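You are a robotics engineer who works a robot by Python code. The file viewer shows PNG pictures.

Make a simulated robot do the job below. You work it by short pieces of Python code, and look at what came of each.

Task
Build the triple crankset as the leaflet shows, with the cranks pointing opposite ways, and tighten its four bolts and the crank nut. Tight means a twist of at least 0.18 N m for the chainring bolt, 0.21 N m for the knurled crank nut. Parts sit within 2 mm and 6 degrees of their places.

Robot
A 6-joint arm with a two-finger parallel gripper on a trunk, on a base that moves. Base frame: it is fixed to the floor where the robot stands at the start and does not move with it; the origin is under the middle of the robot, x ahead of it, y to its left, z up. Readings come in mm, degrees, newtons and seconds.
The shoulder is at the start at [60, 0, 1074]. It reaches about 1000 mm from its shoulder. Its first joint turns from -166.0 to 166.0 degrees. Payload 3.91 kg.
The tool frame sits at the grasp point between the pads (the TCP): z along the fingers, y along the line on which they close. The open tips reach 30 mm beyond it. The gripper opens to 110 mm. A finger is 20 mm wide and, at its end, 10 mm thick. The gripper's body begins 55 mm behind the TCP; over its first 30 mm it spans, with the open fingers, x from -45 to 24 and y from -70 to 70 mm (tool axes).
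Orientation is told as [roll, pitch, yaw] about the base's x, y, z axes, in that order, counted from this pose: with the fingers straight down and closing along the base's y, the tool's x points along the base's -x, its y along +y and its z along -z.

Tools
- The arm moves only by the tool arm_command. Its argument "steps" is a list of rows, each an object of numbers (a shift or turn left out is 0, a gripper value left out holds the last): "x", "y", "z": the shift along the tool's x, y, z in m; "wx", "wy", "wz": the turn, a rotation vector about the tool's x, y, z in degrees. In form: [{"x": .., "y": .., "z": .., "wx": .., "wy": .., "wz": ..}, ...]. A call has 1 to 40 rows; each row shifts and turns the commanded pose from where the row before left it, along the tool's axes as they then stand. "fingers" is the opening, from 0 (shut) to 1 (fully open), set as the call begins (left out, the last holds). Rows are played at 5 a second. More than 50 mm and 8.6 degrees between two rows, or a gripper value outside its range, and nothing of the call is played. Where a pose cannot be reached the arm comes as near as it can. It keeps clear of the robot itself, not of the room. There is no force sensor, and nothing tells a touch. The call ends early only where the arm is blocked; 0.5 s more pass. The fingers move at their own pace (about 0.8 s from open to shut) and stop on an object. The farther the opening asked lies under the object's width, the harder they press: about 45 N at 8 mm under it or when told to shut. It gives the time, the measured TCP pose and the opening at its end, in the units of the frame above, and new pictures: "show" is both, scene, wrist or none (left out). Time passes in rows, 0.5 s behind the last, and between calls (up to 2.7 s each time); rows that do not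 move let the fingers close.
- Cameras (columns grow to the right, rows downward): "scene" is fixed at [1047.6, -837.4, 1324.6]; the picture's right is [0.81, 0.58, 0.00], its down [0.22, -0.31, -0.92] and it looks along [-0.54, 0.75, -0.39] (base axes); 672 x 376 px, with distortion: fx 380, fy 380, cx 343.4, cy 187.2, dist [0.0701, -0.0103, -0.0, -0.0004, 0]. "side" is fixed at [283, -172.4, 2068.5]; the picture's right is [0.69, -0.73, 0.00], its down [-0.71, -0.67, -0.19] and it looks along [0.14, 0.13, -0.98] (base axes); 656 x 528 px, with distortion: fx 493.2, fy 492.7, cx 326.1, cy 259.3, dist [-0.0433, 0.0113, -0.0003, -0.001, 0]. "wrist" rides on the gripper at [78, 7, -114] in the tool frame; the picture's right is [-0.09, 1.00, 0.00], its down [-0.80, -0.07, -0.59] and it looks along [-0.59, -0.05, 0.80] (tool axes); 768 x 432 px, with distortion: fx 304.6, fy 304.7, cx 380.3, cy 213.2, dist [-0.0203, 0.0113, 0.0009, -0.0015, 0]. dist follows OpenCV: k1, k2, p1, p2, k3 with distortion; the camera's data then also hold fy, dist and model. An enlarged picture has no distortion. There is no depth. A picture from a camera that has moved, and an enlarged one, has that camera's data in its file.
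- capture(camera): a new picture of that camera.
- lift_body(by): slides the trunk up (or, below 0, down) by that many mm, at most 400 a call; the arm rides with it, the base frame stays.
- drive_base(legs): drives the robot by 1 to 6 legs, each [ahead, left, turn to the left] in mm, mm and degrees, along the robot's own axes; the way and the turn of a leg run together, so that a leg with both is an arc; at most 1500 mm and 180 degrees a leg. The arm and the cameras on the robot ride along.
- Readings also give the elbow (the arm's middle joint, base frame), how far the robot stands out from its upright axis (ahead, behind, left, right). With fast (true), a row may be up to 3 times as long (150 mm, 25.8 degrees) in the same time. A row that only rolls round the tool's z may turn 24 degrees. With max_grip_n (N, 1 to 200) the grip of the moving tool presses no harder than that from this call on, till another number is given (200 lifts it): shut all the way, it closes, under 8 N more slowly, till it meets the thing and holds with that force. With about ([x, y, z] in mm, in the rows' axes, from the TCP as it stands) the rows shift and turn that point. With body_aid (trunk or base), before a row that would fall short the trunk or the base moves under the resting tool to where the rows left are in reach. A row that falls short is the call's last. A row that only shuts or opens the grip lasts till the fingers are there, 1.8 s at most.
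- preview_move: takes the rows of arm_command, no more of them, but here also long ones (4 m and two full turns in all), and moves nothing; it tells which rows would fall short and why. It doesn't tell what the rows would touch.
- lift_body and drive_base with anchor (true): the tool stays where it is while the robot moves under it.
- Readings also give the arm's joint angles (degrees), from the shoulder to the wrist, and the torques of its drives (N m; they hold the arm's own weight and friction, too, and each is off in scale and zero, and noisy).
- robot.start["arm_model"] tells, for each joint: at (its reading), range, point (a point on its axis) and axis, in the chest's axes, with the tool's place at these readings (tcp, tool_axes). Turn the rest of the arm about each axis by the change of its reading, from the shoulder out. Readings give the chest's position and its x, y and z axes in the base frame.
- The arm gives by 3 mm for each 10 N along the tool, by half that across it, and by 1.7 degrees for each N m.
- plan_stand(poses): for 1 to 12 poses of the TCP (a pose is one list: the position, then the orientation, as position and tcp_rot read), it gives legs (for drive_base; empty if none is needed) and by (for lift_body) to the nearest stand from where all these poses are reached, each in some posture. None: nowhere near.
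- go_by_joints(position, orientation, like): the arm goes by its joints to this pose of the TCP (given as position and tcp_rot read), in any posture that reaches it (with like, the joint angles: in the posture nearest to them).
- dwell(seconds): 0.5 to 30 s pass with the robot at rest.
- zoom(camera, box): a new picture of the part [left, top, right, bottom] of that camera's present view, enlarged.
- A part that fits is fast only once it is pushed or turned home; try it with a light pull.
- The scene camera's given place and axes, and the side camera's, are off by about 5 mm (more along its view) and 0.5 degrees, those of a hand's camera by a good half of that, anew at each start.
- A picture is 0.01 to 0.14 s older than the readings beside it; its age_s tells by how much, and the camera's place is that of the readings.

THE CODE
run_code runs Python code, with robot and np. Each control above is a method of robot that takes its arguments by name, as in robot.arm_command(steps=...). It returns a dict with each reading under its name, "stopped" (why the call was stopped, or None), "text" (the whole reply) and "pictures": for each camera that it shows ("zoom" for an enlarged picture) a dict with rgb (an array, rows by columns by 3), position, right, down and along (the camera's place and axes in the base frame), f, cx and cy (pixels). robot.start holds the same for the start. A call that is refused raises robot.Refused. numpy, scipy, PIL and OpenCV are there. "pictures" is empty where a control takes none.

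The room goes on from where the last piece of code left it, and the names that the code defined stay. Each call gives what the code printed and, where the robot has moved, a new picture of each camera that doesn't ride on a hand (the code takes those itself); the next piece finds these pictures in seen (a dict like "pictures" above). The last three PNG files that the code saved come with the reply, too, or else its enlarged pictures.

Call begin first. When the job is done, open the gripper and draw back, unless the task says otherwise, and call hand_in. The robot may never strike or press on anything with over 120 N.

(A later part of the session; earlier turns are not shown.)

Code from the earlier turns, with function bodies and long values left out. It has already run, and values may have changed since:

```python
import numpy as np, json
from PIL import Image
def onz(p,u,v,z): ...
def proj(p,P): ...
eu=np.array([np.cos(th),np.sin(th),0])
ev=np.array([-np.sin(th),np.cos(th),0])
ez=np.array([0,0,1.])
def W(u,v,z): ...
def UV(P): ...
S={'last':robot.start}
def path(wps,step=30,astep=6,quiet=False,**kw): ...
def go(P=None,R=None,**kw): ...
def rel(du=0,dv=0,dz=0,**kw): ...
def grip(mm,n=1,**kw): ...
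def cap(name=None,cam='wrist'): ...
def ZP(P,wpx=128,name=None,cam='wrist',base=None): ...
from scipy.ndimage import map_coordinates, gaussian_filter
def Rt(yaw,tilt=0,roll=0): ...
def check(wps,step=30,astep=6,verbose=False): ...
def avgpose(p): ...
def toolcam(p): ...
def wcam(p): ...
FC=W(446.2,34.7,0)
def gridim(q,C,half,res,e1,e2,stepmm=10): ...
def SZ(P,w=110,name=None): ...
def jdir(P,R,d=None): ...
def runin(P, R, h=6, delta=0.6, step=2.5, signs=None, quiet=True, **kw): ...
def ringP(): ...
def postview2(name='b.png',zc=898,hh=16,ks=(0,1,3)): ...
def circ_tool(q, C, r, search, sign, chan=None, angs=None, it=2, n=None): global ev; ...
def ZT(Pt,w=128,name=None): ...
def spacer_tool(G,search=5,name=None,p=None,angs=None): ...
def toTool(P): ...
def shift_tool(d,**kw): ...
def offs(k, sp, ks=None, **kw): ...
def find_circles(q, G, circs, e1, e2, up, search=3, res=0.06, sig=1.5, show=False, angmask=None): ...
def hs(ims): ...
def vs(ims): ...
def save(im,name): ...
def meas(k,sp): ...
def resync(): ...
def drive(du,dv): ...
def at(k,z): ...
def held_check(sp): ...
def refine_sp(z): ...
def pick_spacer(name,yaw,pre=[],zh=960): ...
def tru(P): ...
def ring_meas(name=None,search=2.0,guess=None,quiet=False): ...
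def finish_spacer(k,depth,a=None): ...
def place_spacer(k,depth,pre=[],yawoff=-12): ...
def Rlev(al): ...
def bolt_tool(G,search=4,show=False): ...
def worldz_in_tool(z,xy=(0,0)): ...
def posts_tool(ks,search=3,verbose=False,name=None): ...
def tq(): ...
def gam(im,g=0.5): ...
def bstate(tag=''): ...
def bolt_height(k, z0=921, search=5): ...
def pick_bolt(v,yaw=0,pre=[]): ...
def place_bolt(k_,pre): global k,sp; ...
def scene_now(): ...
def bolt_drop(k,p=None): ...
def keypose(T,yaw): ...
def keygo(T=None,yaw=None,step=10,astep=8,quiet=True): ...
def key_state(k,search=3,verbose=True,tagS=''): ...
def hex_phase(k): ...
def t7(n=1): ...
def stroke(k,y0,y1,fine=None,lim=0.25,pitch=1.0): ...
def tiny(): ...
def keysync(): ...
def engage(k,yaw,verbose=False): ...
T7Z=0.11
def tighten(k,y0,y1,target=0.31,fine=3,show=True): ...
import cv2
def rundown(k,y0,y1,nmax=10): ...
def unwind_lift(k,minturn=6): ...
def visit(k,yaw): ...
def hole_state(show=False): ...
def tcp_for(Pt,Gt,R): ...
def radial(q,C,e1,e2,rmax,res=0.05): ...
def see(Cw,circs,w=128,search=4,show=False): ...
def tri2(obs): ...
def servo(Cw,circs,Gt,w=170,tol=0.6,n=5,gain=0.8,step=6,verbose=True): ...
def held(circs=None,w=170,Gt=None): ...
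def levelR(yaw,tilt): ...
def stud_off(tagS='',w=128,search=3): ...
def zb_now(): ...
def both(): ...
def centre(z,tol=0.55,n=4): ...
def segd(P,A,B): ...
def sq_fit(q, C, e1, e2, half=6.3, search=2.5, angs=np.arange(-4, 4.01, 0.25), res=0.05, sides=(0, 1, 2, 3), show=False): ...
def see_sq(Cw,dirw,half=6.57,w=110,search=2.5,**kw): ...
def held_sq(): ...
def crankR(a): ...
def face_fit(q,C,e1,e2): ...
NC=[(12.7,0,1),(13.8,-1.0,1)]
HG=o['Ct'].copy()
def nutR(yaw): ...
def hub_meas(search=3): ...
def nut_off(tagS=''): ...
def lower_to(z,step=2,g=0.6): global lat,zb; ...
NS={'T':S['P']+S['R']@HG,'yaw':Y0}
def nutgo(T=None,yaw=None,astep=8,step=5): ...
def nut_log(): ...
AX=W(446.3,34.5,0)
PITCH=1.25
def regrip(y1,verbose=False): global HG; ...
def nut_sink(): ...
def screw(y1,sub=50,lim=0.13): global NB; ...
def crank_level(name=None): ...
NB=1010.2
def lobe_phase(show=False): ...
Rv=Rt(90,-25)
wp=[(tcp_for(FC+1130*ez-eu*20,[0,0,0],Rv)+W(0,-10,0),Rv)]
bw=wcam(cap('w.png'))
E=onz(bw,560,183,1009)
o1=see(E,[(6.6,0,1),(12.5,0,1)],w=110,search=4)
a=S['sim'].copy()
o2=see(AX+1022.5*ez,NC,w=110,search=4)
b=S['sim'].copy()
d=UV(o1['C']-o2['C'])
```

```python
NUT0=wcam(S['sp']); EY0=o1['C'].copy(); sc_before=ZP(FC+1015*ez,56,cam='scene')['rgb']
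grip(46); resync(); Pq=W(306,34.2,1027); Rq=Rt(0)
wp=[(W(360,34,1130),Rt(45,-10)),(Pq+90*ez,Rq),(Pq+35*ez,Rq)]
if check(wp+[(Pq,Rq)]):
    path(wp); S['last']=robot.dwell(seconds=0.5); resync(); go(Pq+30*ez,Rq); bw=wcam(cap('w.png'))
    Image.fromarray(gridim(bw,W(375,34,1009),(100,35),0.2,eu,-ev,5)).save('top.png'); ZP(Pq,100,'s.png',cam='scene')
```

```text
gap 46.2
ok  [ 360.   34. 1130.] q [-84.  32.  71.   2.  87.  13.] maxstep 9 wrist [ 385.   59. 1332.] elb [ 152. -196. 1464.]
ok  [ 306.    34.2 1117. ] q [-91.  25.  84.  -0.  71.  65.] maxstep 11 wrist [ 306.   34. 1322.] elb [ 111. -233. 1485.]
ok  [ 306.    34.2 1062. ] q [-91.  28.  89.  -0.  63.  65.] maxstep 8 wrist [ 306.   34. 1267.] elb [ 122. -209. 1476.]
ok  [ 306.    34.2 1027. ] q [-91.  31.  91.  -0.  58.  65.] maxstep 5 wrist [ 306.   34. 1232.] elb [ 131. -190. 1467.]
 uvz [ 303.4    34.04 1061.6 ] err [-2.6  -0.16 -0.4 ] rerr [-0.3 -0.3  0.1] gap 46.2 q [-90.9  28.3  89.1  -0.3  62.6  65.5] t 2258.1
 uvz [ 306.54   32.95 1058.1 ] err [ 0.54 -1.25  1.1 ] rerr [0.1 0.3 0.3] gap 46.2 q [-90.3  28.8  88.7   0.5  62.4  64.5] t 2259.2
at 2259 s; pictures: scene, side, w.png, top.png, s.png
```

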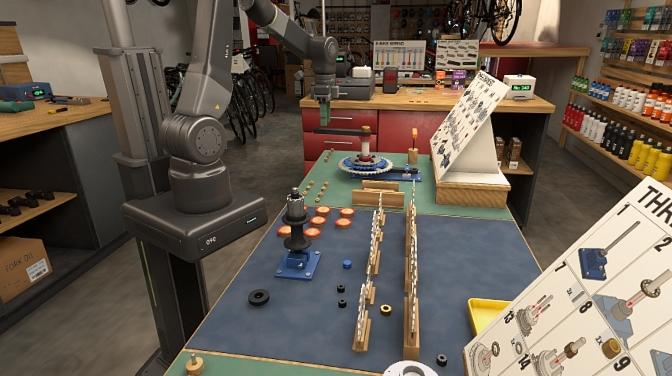

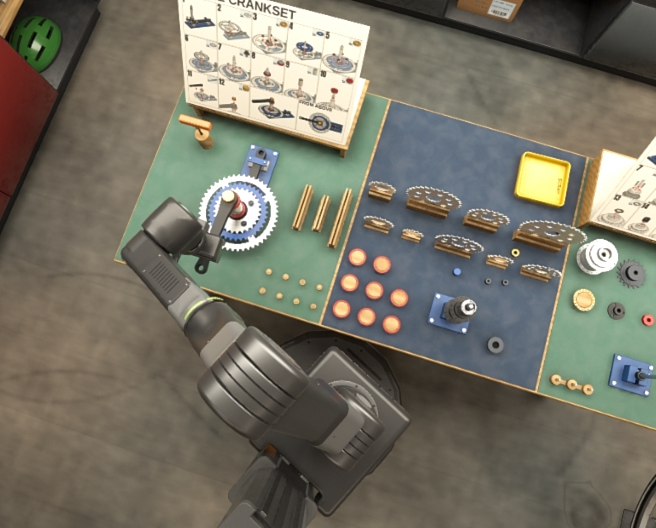

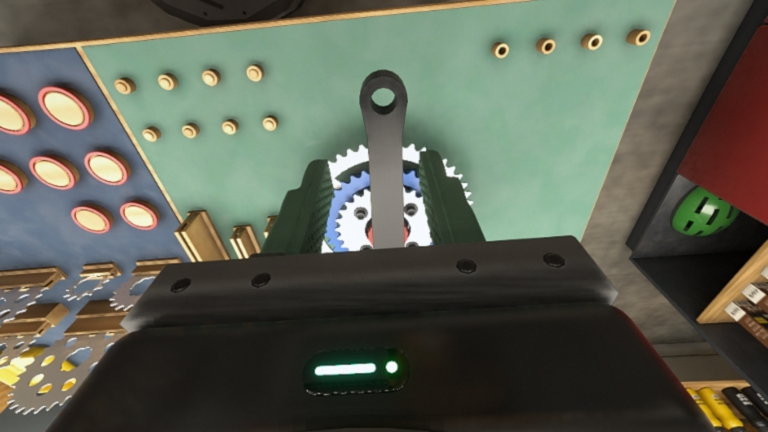

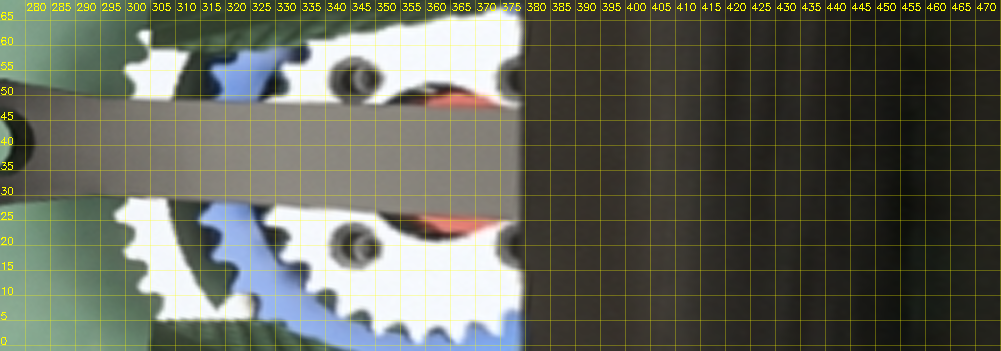

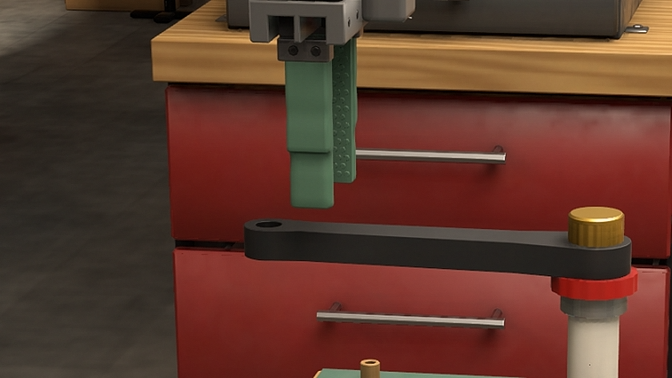

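```python
EC=[(6.6,-0.5,0.7),(7.1,0,1),(12.55,-0.3,1)]
go(W(306,34.4,1028),Rq,step=6); S['last']=robot.dwell(seconds=0.5)
def eye(g):
    o=see(g,EC,w=128,search=4); print('eye',UV(o['C'])[:2],round(o['cf'],1),'tcp',UV(o['P']),'gap',S['last']['finger_gap'],'tq',np.array(S['last']['joint torques'])); return o['C']
Ec=eye(EY0); P0=avgpose(cap())[0]
for g_ in (34,30,26.5):
    grip(g_,max_grip_n=12); Ec=eye(Ec)
    if UV(avgpose(cap())[0]-P0)[1]>1.6: print('arm gives'); break
cap('w.png')
```

```text
uvz [ 306.88   35.01 1030.3 ] err [0.88 0.61 2.3 ] rerr [0.1 0.3 0.2] gap 46.2 q [-90.4  31.2  90.4   0.4  58.3  64.6] t 2260.6
eye [275.33  41.84] 1.8 tcp [ 306.45   35.   1030.25] gap 46.2 tq [  0.49 -17.38  -0.65  -7.5   -0.59  -0.14   0.11]
gap 34.4
eye [275.79  41.88] 1.7 tcp [ 306.8    35.49 1029.66] gap 34.4 tq [  0.32 -16.89  -0.63  -7.22  -0.54  -0.24   0.11]
gap 31.5
eye [276.2   42.39] 1.7 tcp [ 307.38   36.19 1029.  ] gap 31.5 tq [  0.6  -17.11  -0.62  -7.72  -0.62  -0.08   0.12]
gap 28.4
eye [276.03  40.9 ] 1.8 tcp [ 306.95   35.82 1029.2 ] gap 28.4 tq [  0.55 -17.99  -0.67  -6.45  -0.66   0.19   0.12]
at 2263 s; pictures: scene, side, w.png
```

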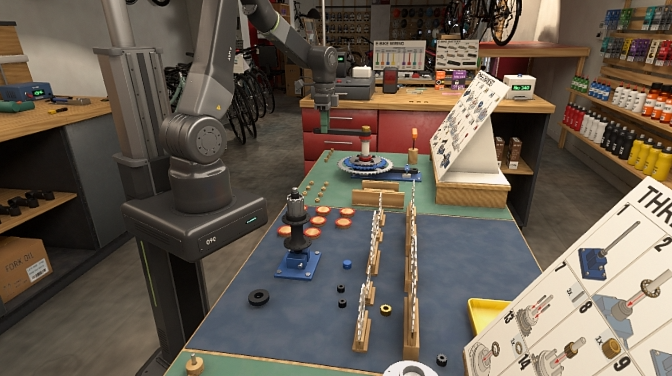

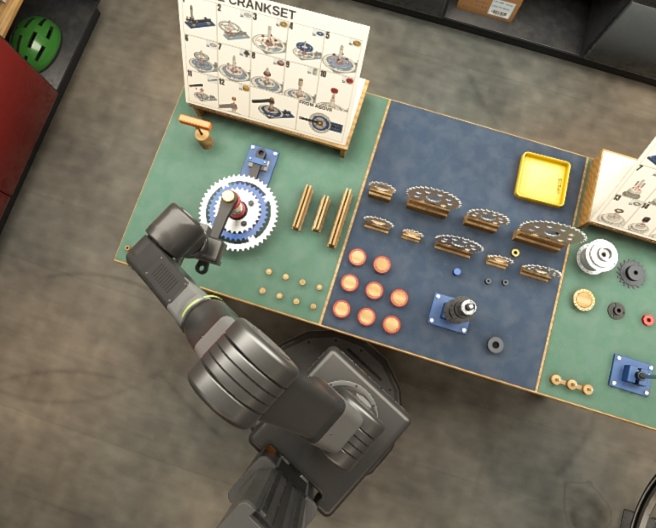

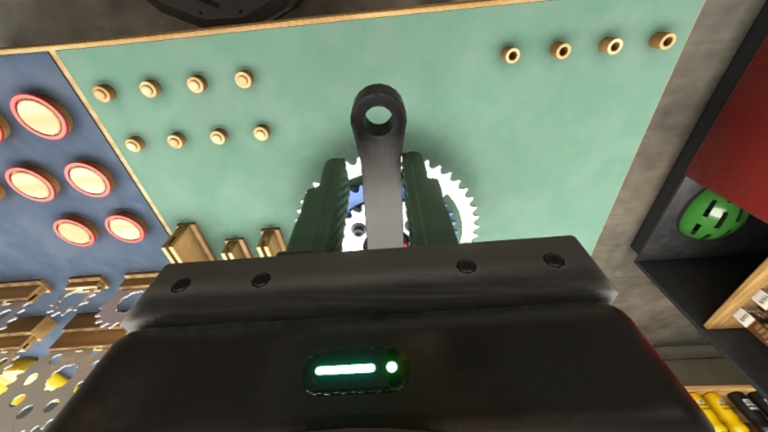

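```python
for g_ in (23,19.5):
    grip(g_,max_grip_n=12); Ec=eye(Ec)
    if UV(avgpose(cap())[0]-P0)[1]>2.0: print('arm gives'); break
for i in range(3):
    dv=34.3-UV(Ec)[1]
    if abs(dv)<0.8: break
    rel(0,float(np.clip(dv*140/170,-1.5,1.5)),0,step=1,quiet=True); S['last']=robot.dwell(seconds=0.5); Ec=eye(Ec)
    if abs(S['last']['joint torques'][5]+0.14)>2.0: print('load'); break
tiny()
```

```text
gap 25.3
eye [275.39  39.01] 1.9 tcp [ 306.3    35.71 1030.06] gap 25.3 tq [  0.83 -17.06  -0.67  -7.6   -0.65  -0.04   0.07]
gap 20.7
eye [275.8   36.62] 1.8 tcp [ 307.11   35.64 1028.96] gap 20.7 tq [ -0.6  -18.35  -0.52  -6.89  -0.33   0.22   0.14]
eye [275.88  34.57] 1.9 tcp [ 307.19   33.92 1028.96] gap 20.8 tq [  1.47 -16.43  -0.66  -6.78  -0.81   0.16   0.23]
at 2265 s; pictures: scene, side, a.png
```

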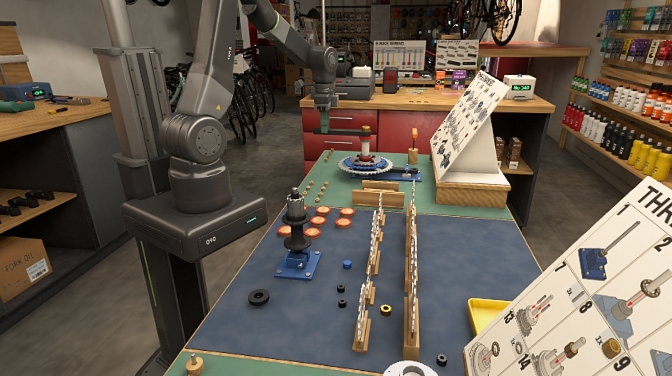

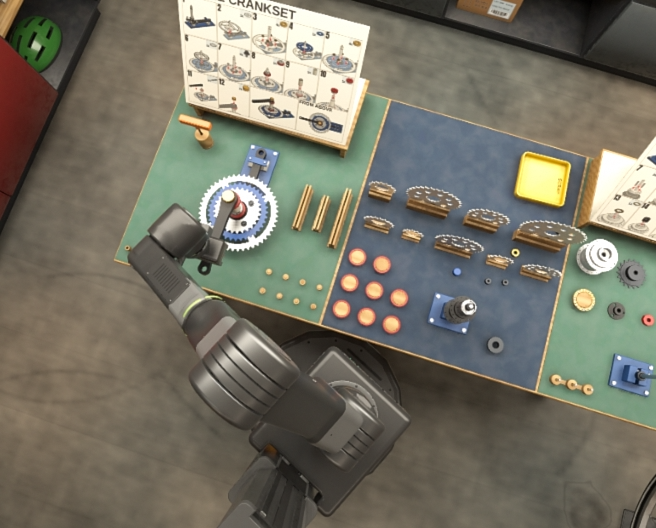

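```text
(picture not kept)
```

```python
grip(44,max_grip_n=200); S['last']=robot.dwell(seconds=0.5); Ec=eye(Ec); rel(0,0,70,step=15); resync()
HG=np.array([0,0,19.6]); Rn=nutR(67); wp=[(tcp_for(AX+ez*(NB+13+55),HG,Rn),Rn)]
if check(wp+[(tcp_for(AX+ez*(NB+13),HG,Rn),Rn)]):
    path(wp); resync(); NS['T']=S['P']+S['R']@HG; NS['yaw']=67.0
    nutgo(AX+ez*(NB+13+15),step=10)
    regrip(67.0); print('start',lobe_phase(),round(t7(4)-T7Z,2))
    for i in range(3):
        nutgo(yaw=NS['yaw']-1.0); v=t7()-T7Z; print(NS['yaw'],round(v,2),lobe_phase())
        if v>0.29: break
tiny()
```

```text
gap 43.8
eye [275.77  34.51] 1.8 tcp [ 307.36   33.55 1028.75] gap 43.8 tq [  0.47 -17.27  -0.57  -7.45  -0.58  -0.16   0.11]
 uvz [ 307.56   34.11 1099.  ] err [1.56 1.21 1.  ] rerr [ 0.4  0.1 -0.3] gap 43.8 q [-90.3  25.6  85.7   0.2  68.3  65.1] t 2268.2
ok  [ 446.3   34.5 1097.8] q [-77.  37.  69.   0.  74. -16.] maxstep 12 wrist [ 446.   35. 1303.] elb [ 188. -185. 1449.]
ok  [ 446.3   34.5 1042.8] q [-77.  40.  73.   0.  67. -16.] maxstep 7 wrist [ 446.   35. 1248.] elb [ 202. -168. 1436.]
 uvz [ 448.61   35.59 1098.1 ] err [2.31 1.09 0.3 ] rerr [-0.17 -0.15  0.4 ] gap 43.8 q [-77.   36.5  69.1  -0.2  74.3 -15.8] t 2271.0
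gap 46.9
gap 26.6
nut in tool [ 0.59  0.18 19.96] cf 1.9
start (4.6, 0.31, 0.06) 0.0
66.0 0.29 (4.5, 0.32, 0.06)
at 2277 s; pictures: scene, side, a.png
```

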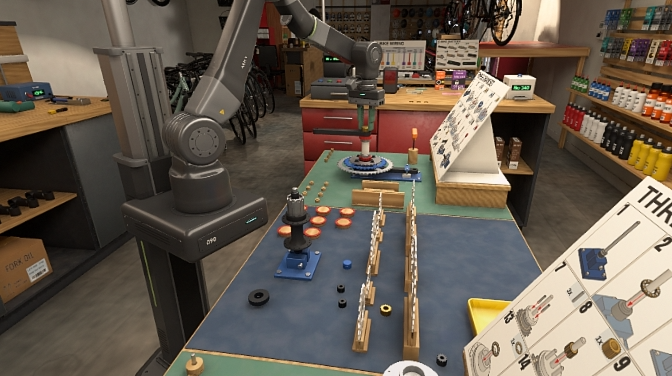

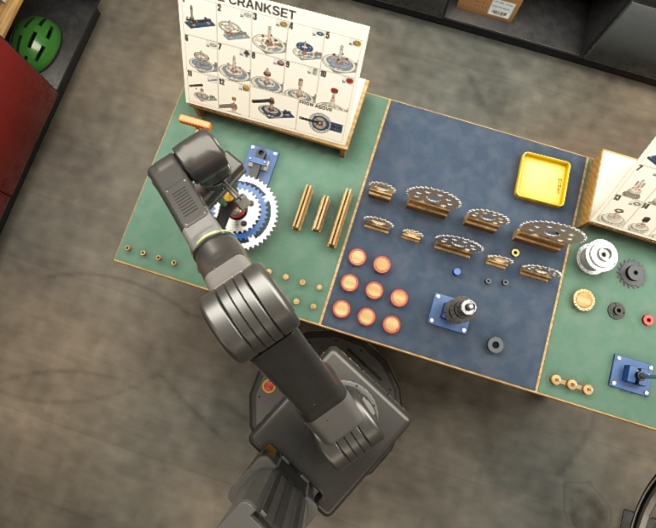

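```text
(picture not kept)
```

```python
S['last']=robot.dwell(seconds=2); grip(34); grip(70); rel(0,0,60,step=15); resync()
Rv=Rt(90,-25); wp=[(W(400,24.7,1150),Rv)]
if check(wp): path(wp)
grip(110); S['last']=robot.dwell(seconds=0.5)
o1=see(Ec,EC,w=110,search=4); o2=see(AX+1022.5*ez,NC,w=110,search=4); d=UV(o1['C']-o2['C']); print(UV(o1['C']),o1['cf'],UV(o2['C']),'left crank dir',np.degrees(np.arctan2(d[1],d[0])))
cap('w.png'); resync()
wp=[(W(380,-100,1230),Rt(45,-10)),(W(360,-300,1260),Rt(0))]
if check(wp): path(wp)
S['last']=robot.dwell(seconds=3)
ZP(FC+950*ez,140,'s.png',cam='scene'); ps=SZ(FC+930*ez,170,'top.png')
```

```text
gap 33.7
gap 69.8
 uvz [ 445.74   36.34 1101.6 ] err [-1.6   1.14 -1.28] rerr [-0.41  0.07 -0.1 ] gap 69.8 q [-77.3  36.3  68.7  -0.2  75.2 -14.1] t 2282.2
ok  [ 400.    24.7 1150. ] q [-85.  39.  62. -13. 101. -30.] maxstep 7 wrist [ 400.  111. 1336.] elb [ 170. -156. 1440.]
 uvz [ 399.75   24.19 1152.1 ] err [-0.25 -0.51  2.1 ] rerr [0.1  0.18 0.22] gap 69.8 q [-85.1  38.5  62.3 -12.4 100.8 -30.6] t 2283.9
gap 109.7
[ 276.61   34.4  1009.  ] 1.2161287069320679 [ 446.67   33.89 1022.5 ] left crank dir 179.8284039593128
ok  [ 380. -100. 1230.] q [-72.  18.  74.   0.  98.   2.] maxstep 7 wrist [ 405.  -75. 1432.] elb [ 113. -291. 1497.]
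ok  [ 360. -300. 1260.] q [-48.  -1.  89.   0.  92.  22.] maxstep 6 wrist [ 360. -300. 1465.] elb [   1. -376. 1502.]
 uvz [ 359.55 -298.73 1262.1 ] err [-0.45  1.27  2.1 ] rerr [ 0.2 -0.4 -0.1] gap 109.7 q [-48.   -1.2  89.    0.1  91.8  22.7] t 2289.6
at 2293 s; pictures: scene, side, w.png, s.png, top.png
```

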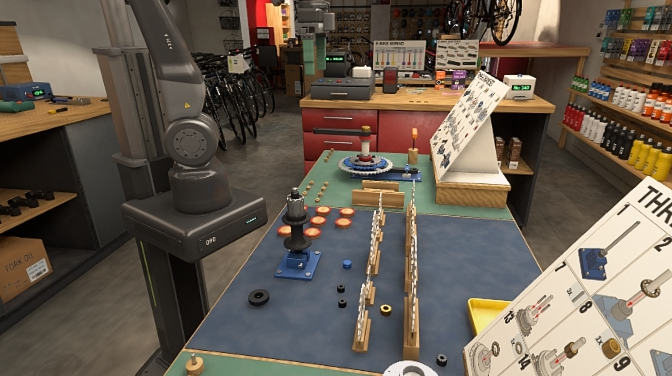

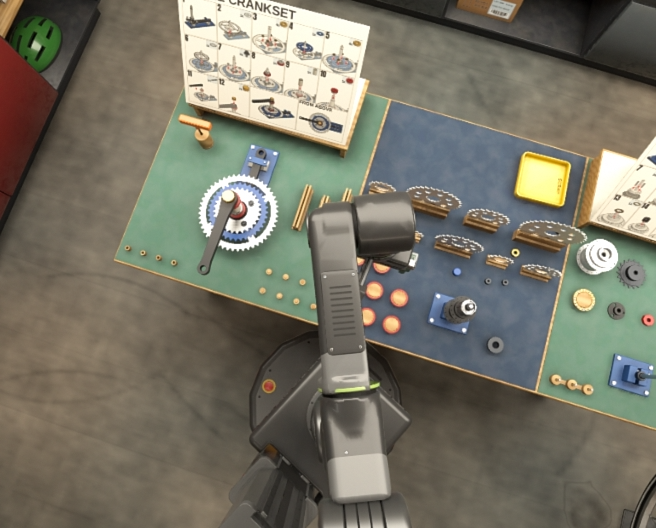

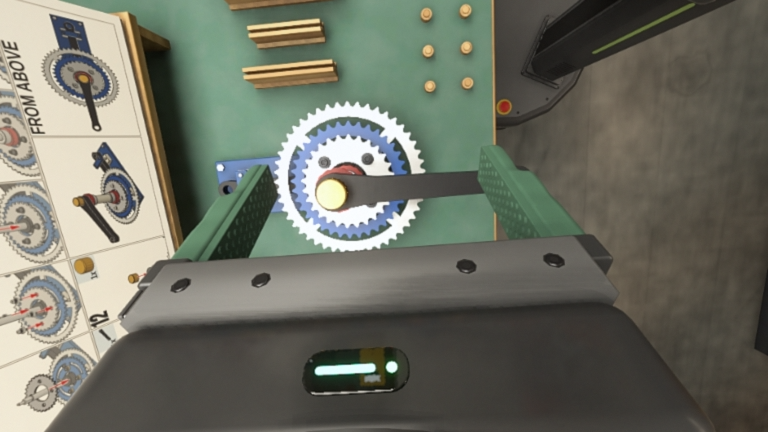

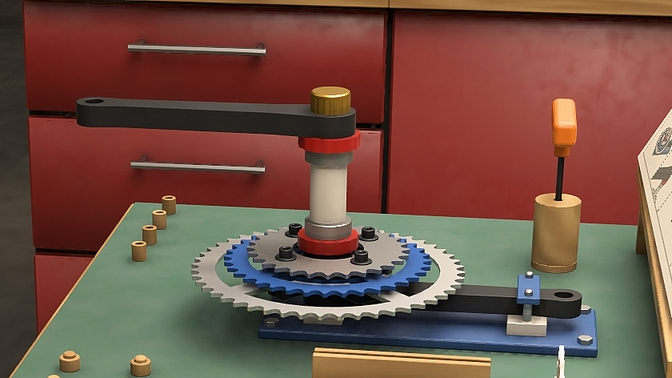

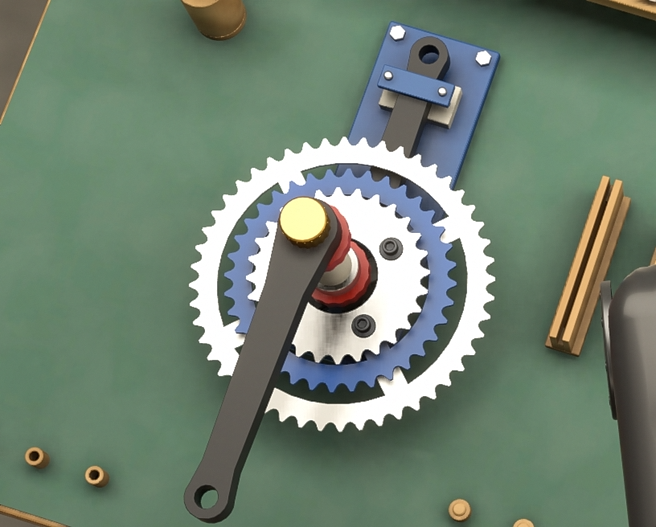

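```python
e=onz(ps,206,497,1009); n=onz(ps,304,219,1022.5); d=UV(e-n); print('left',UV(e),UV(n),np.degrees(np.arctan2(d[1],d[0])),np.hypot(d[0],d[1]))
for z in (875,880,885,890):
    f=onz(ps,428,54,z); d=UV(f-n); print('fixed',z,UV(f),round(np.degrees(np.arctan2(d[1],d[0])),2),round(np.hypot(d[0],d[1]),1))
s0=robot.start['pictures']['scene']['rgb']; s1=cap(cam='scene')['rgb']
Image.fromarray(np.vstack([s0[70:,150:],s1[70:,150:]])).resize((1044,1224),Image.BICUBIC).save('cmp.png')
d0=robot.start['pictures']['side']['rgb']; d1=cap(cam='side')['rgb']
Image.fromarray(np.vstack([d0[:420,100:],d1[:420,100:]])).resize((834,1260),Image.BICUBIC).save('cmp2.png')
```

```text
left [ 275.95   35.34 1009.  ] [ 445.83   33.57 1022.5 ] 179.4014164135239 169.88669970233798
fixed 875 [618.33  36.93 875.  ] 1.12 172.5
fixed 880 [616.49  35.6  880.  ] 0.68 170.7
fixed 885 [614.64  34.27 885.  ] 0.24 168.8
fixed 890 [612.8   32.95 890.  ] -0.21 167.0
at 2293 s; pictures: cmp.png, cmp2.png
```

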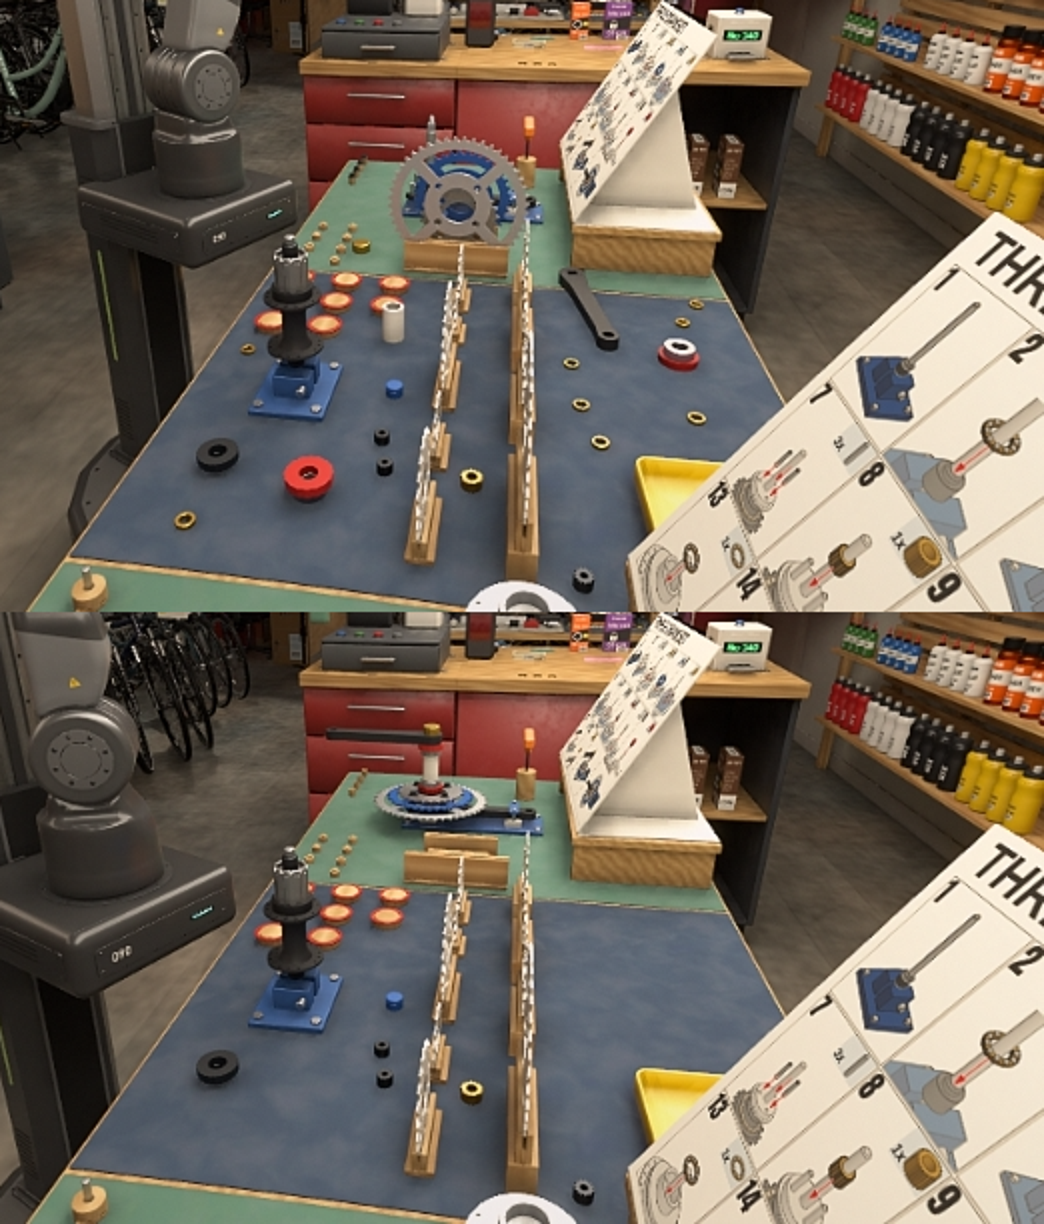

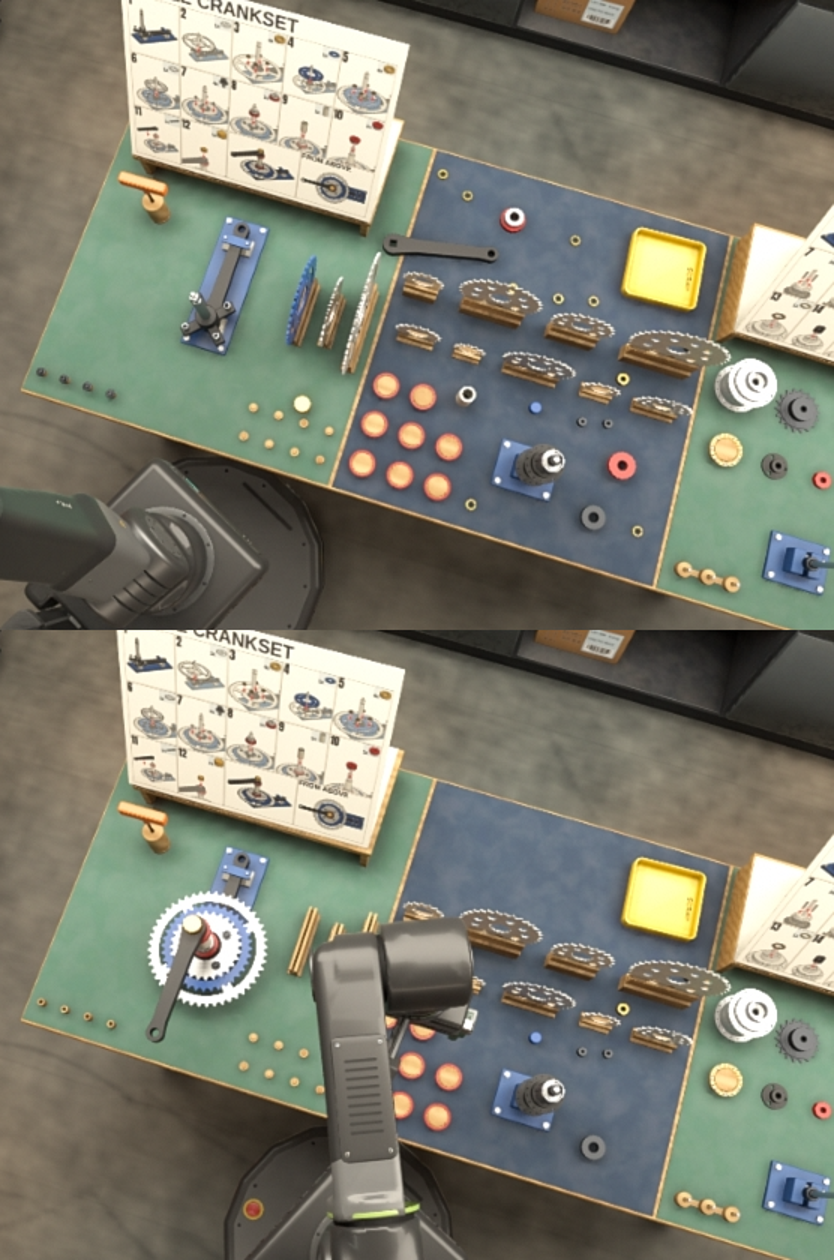

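Request:
hand_in()

```text
Handed in.
```

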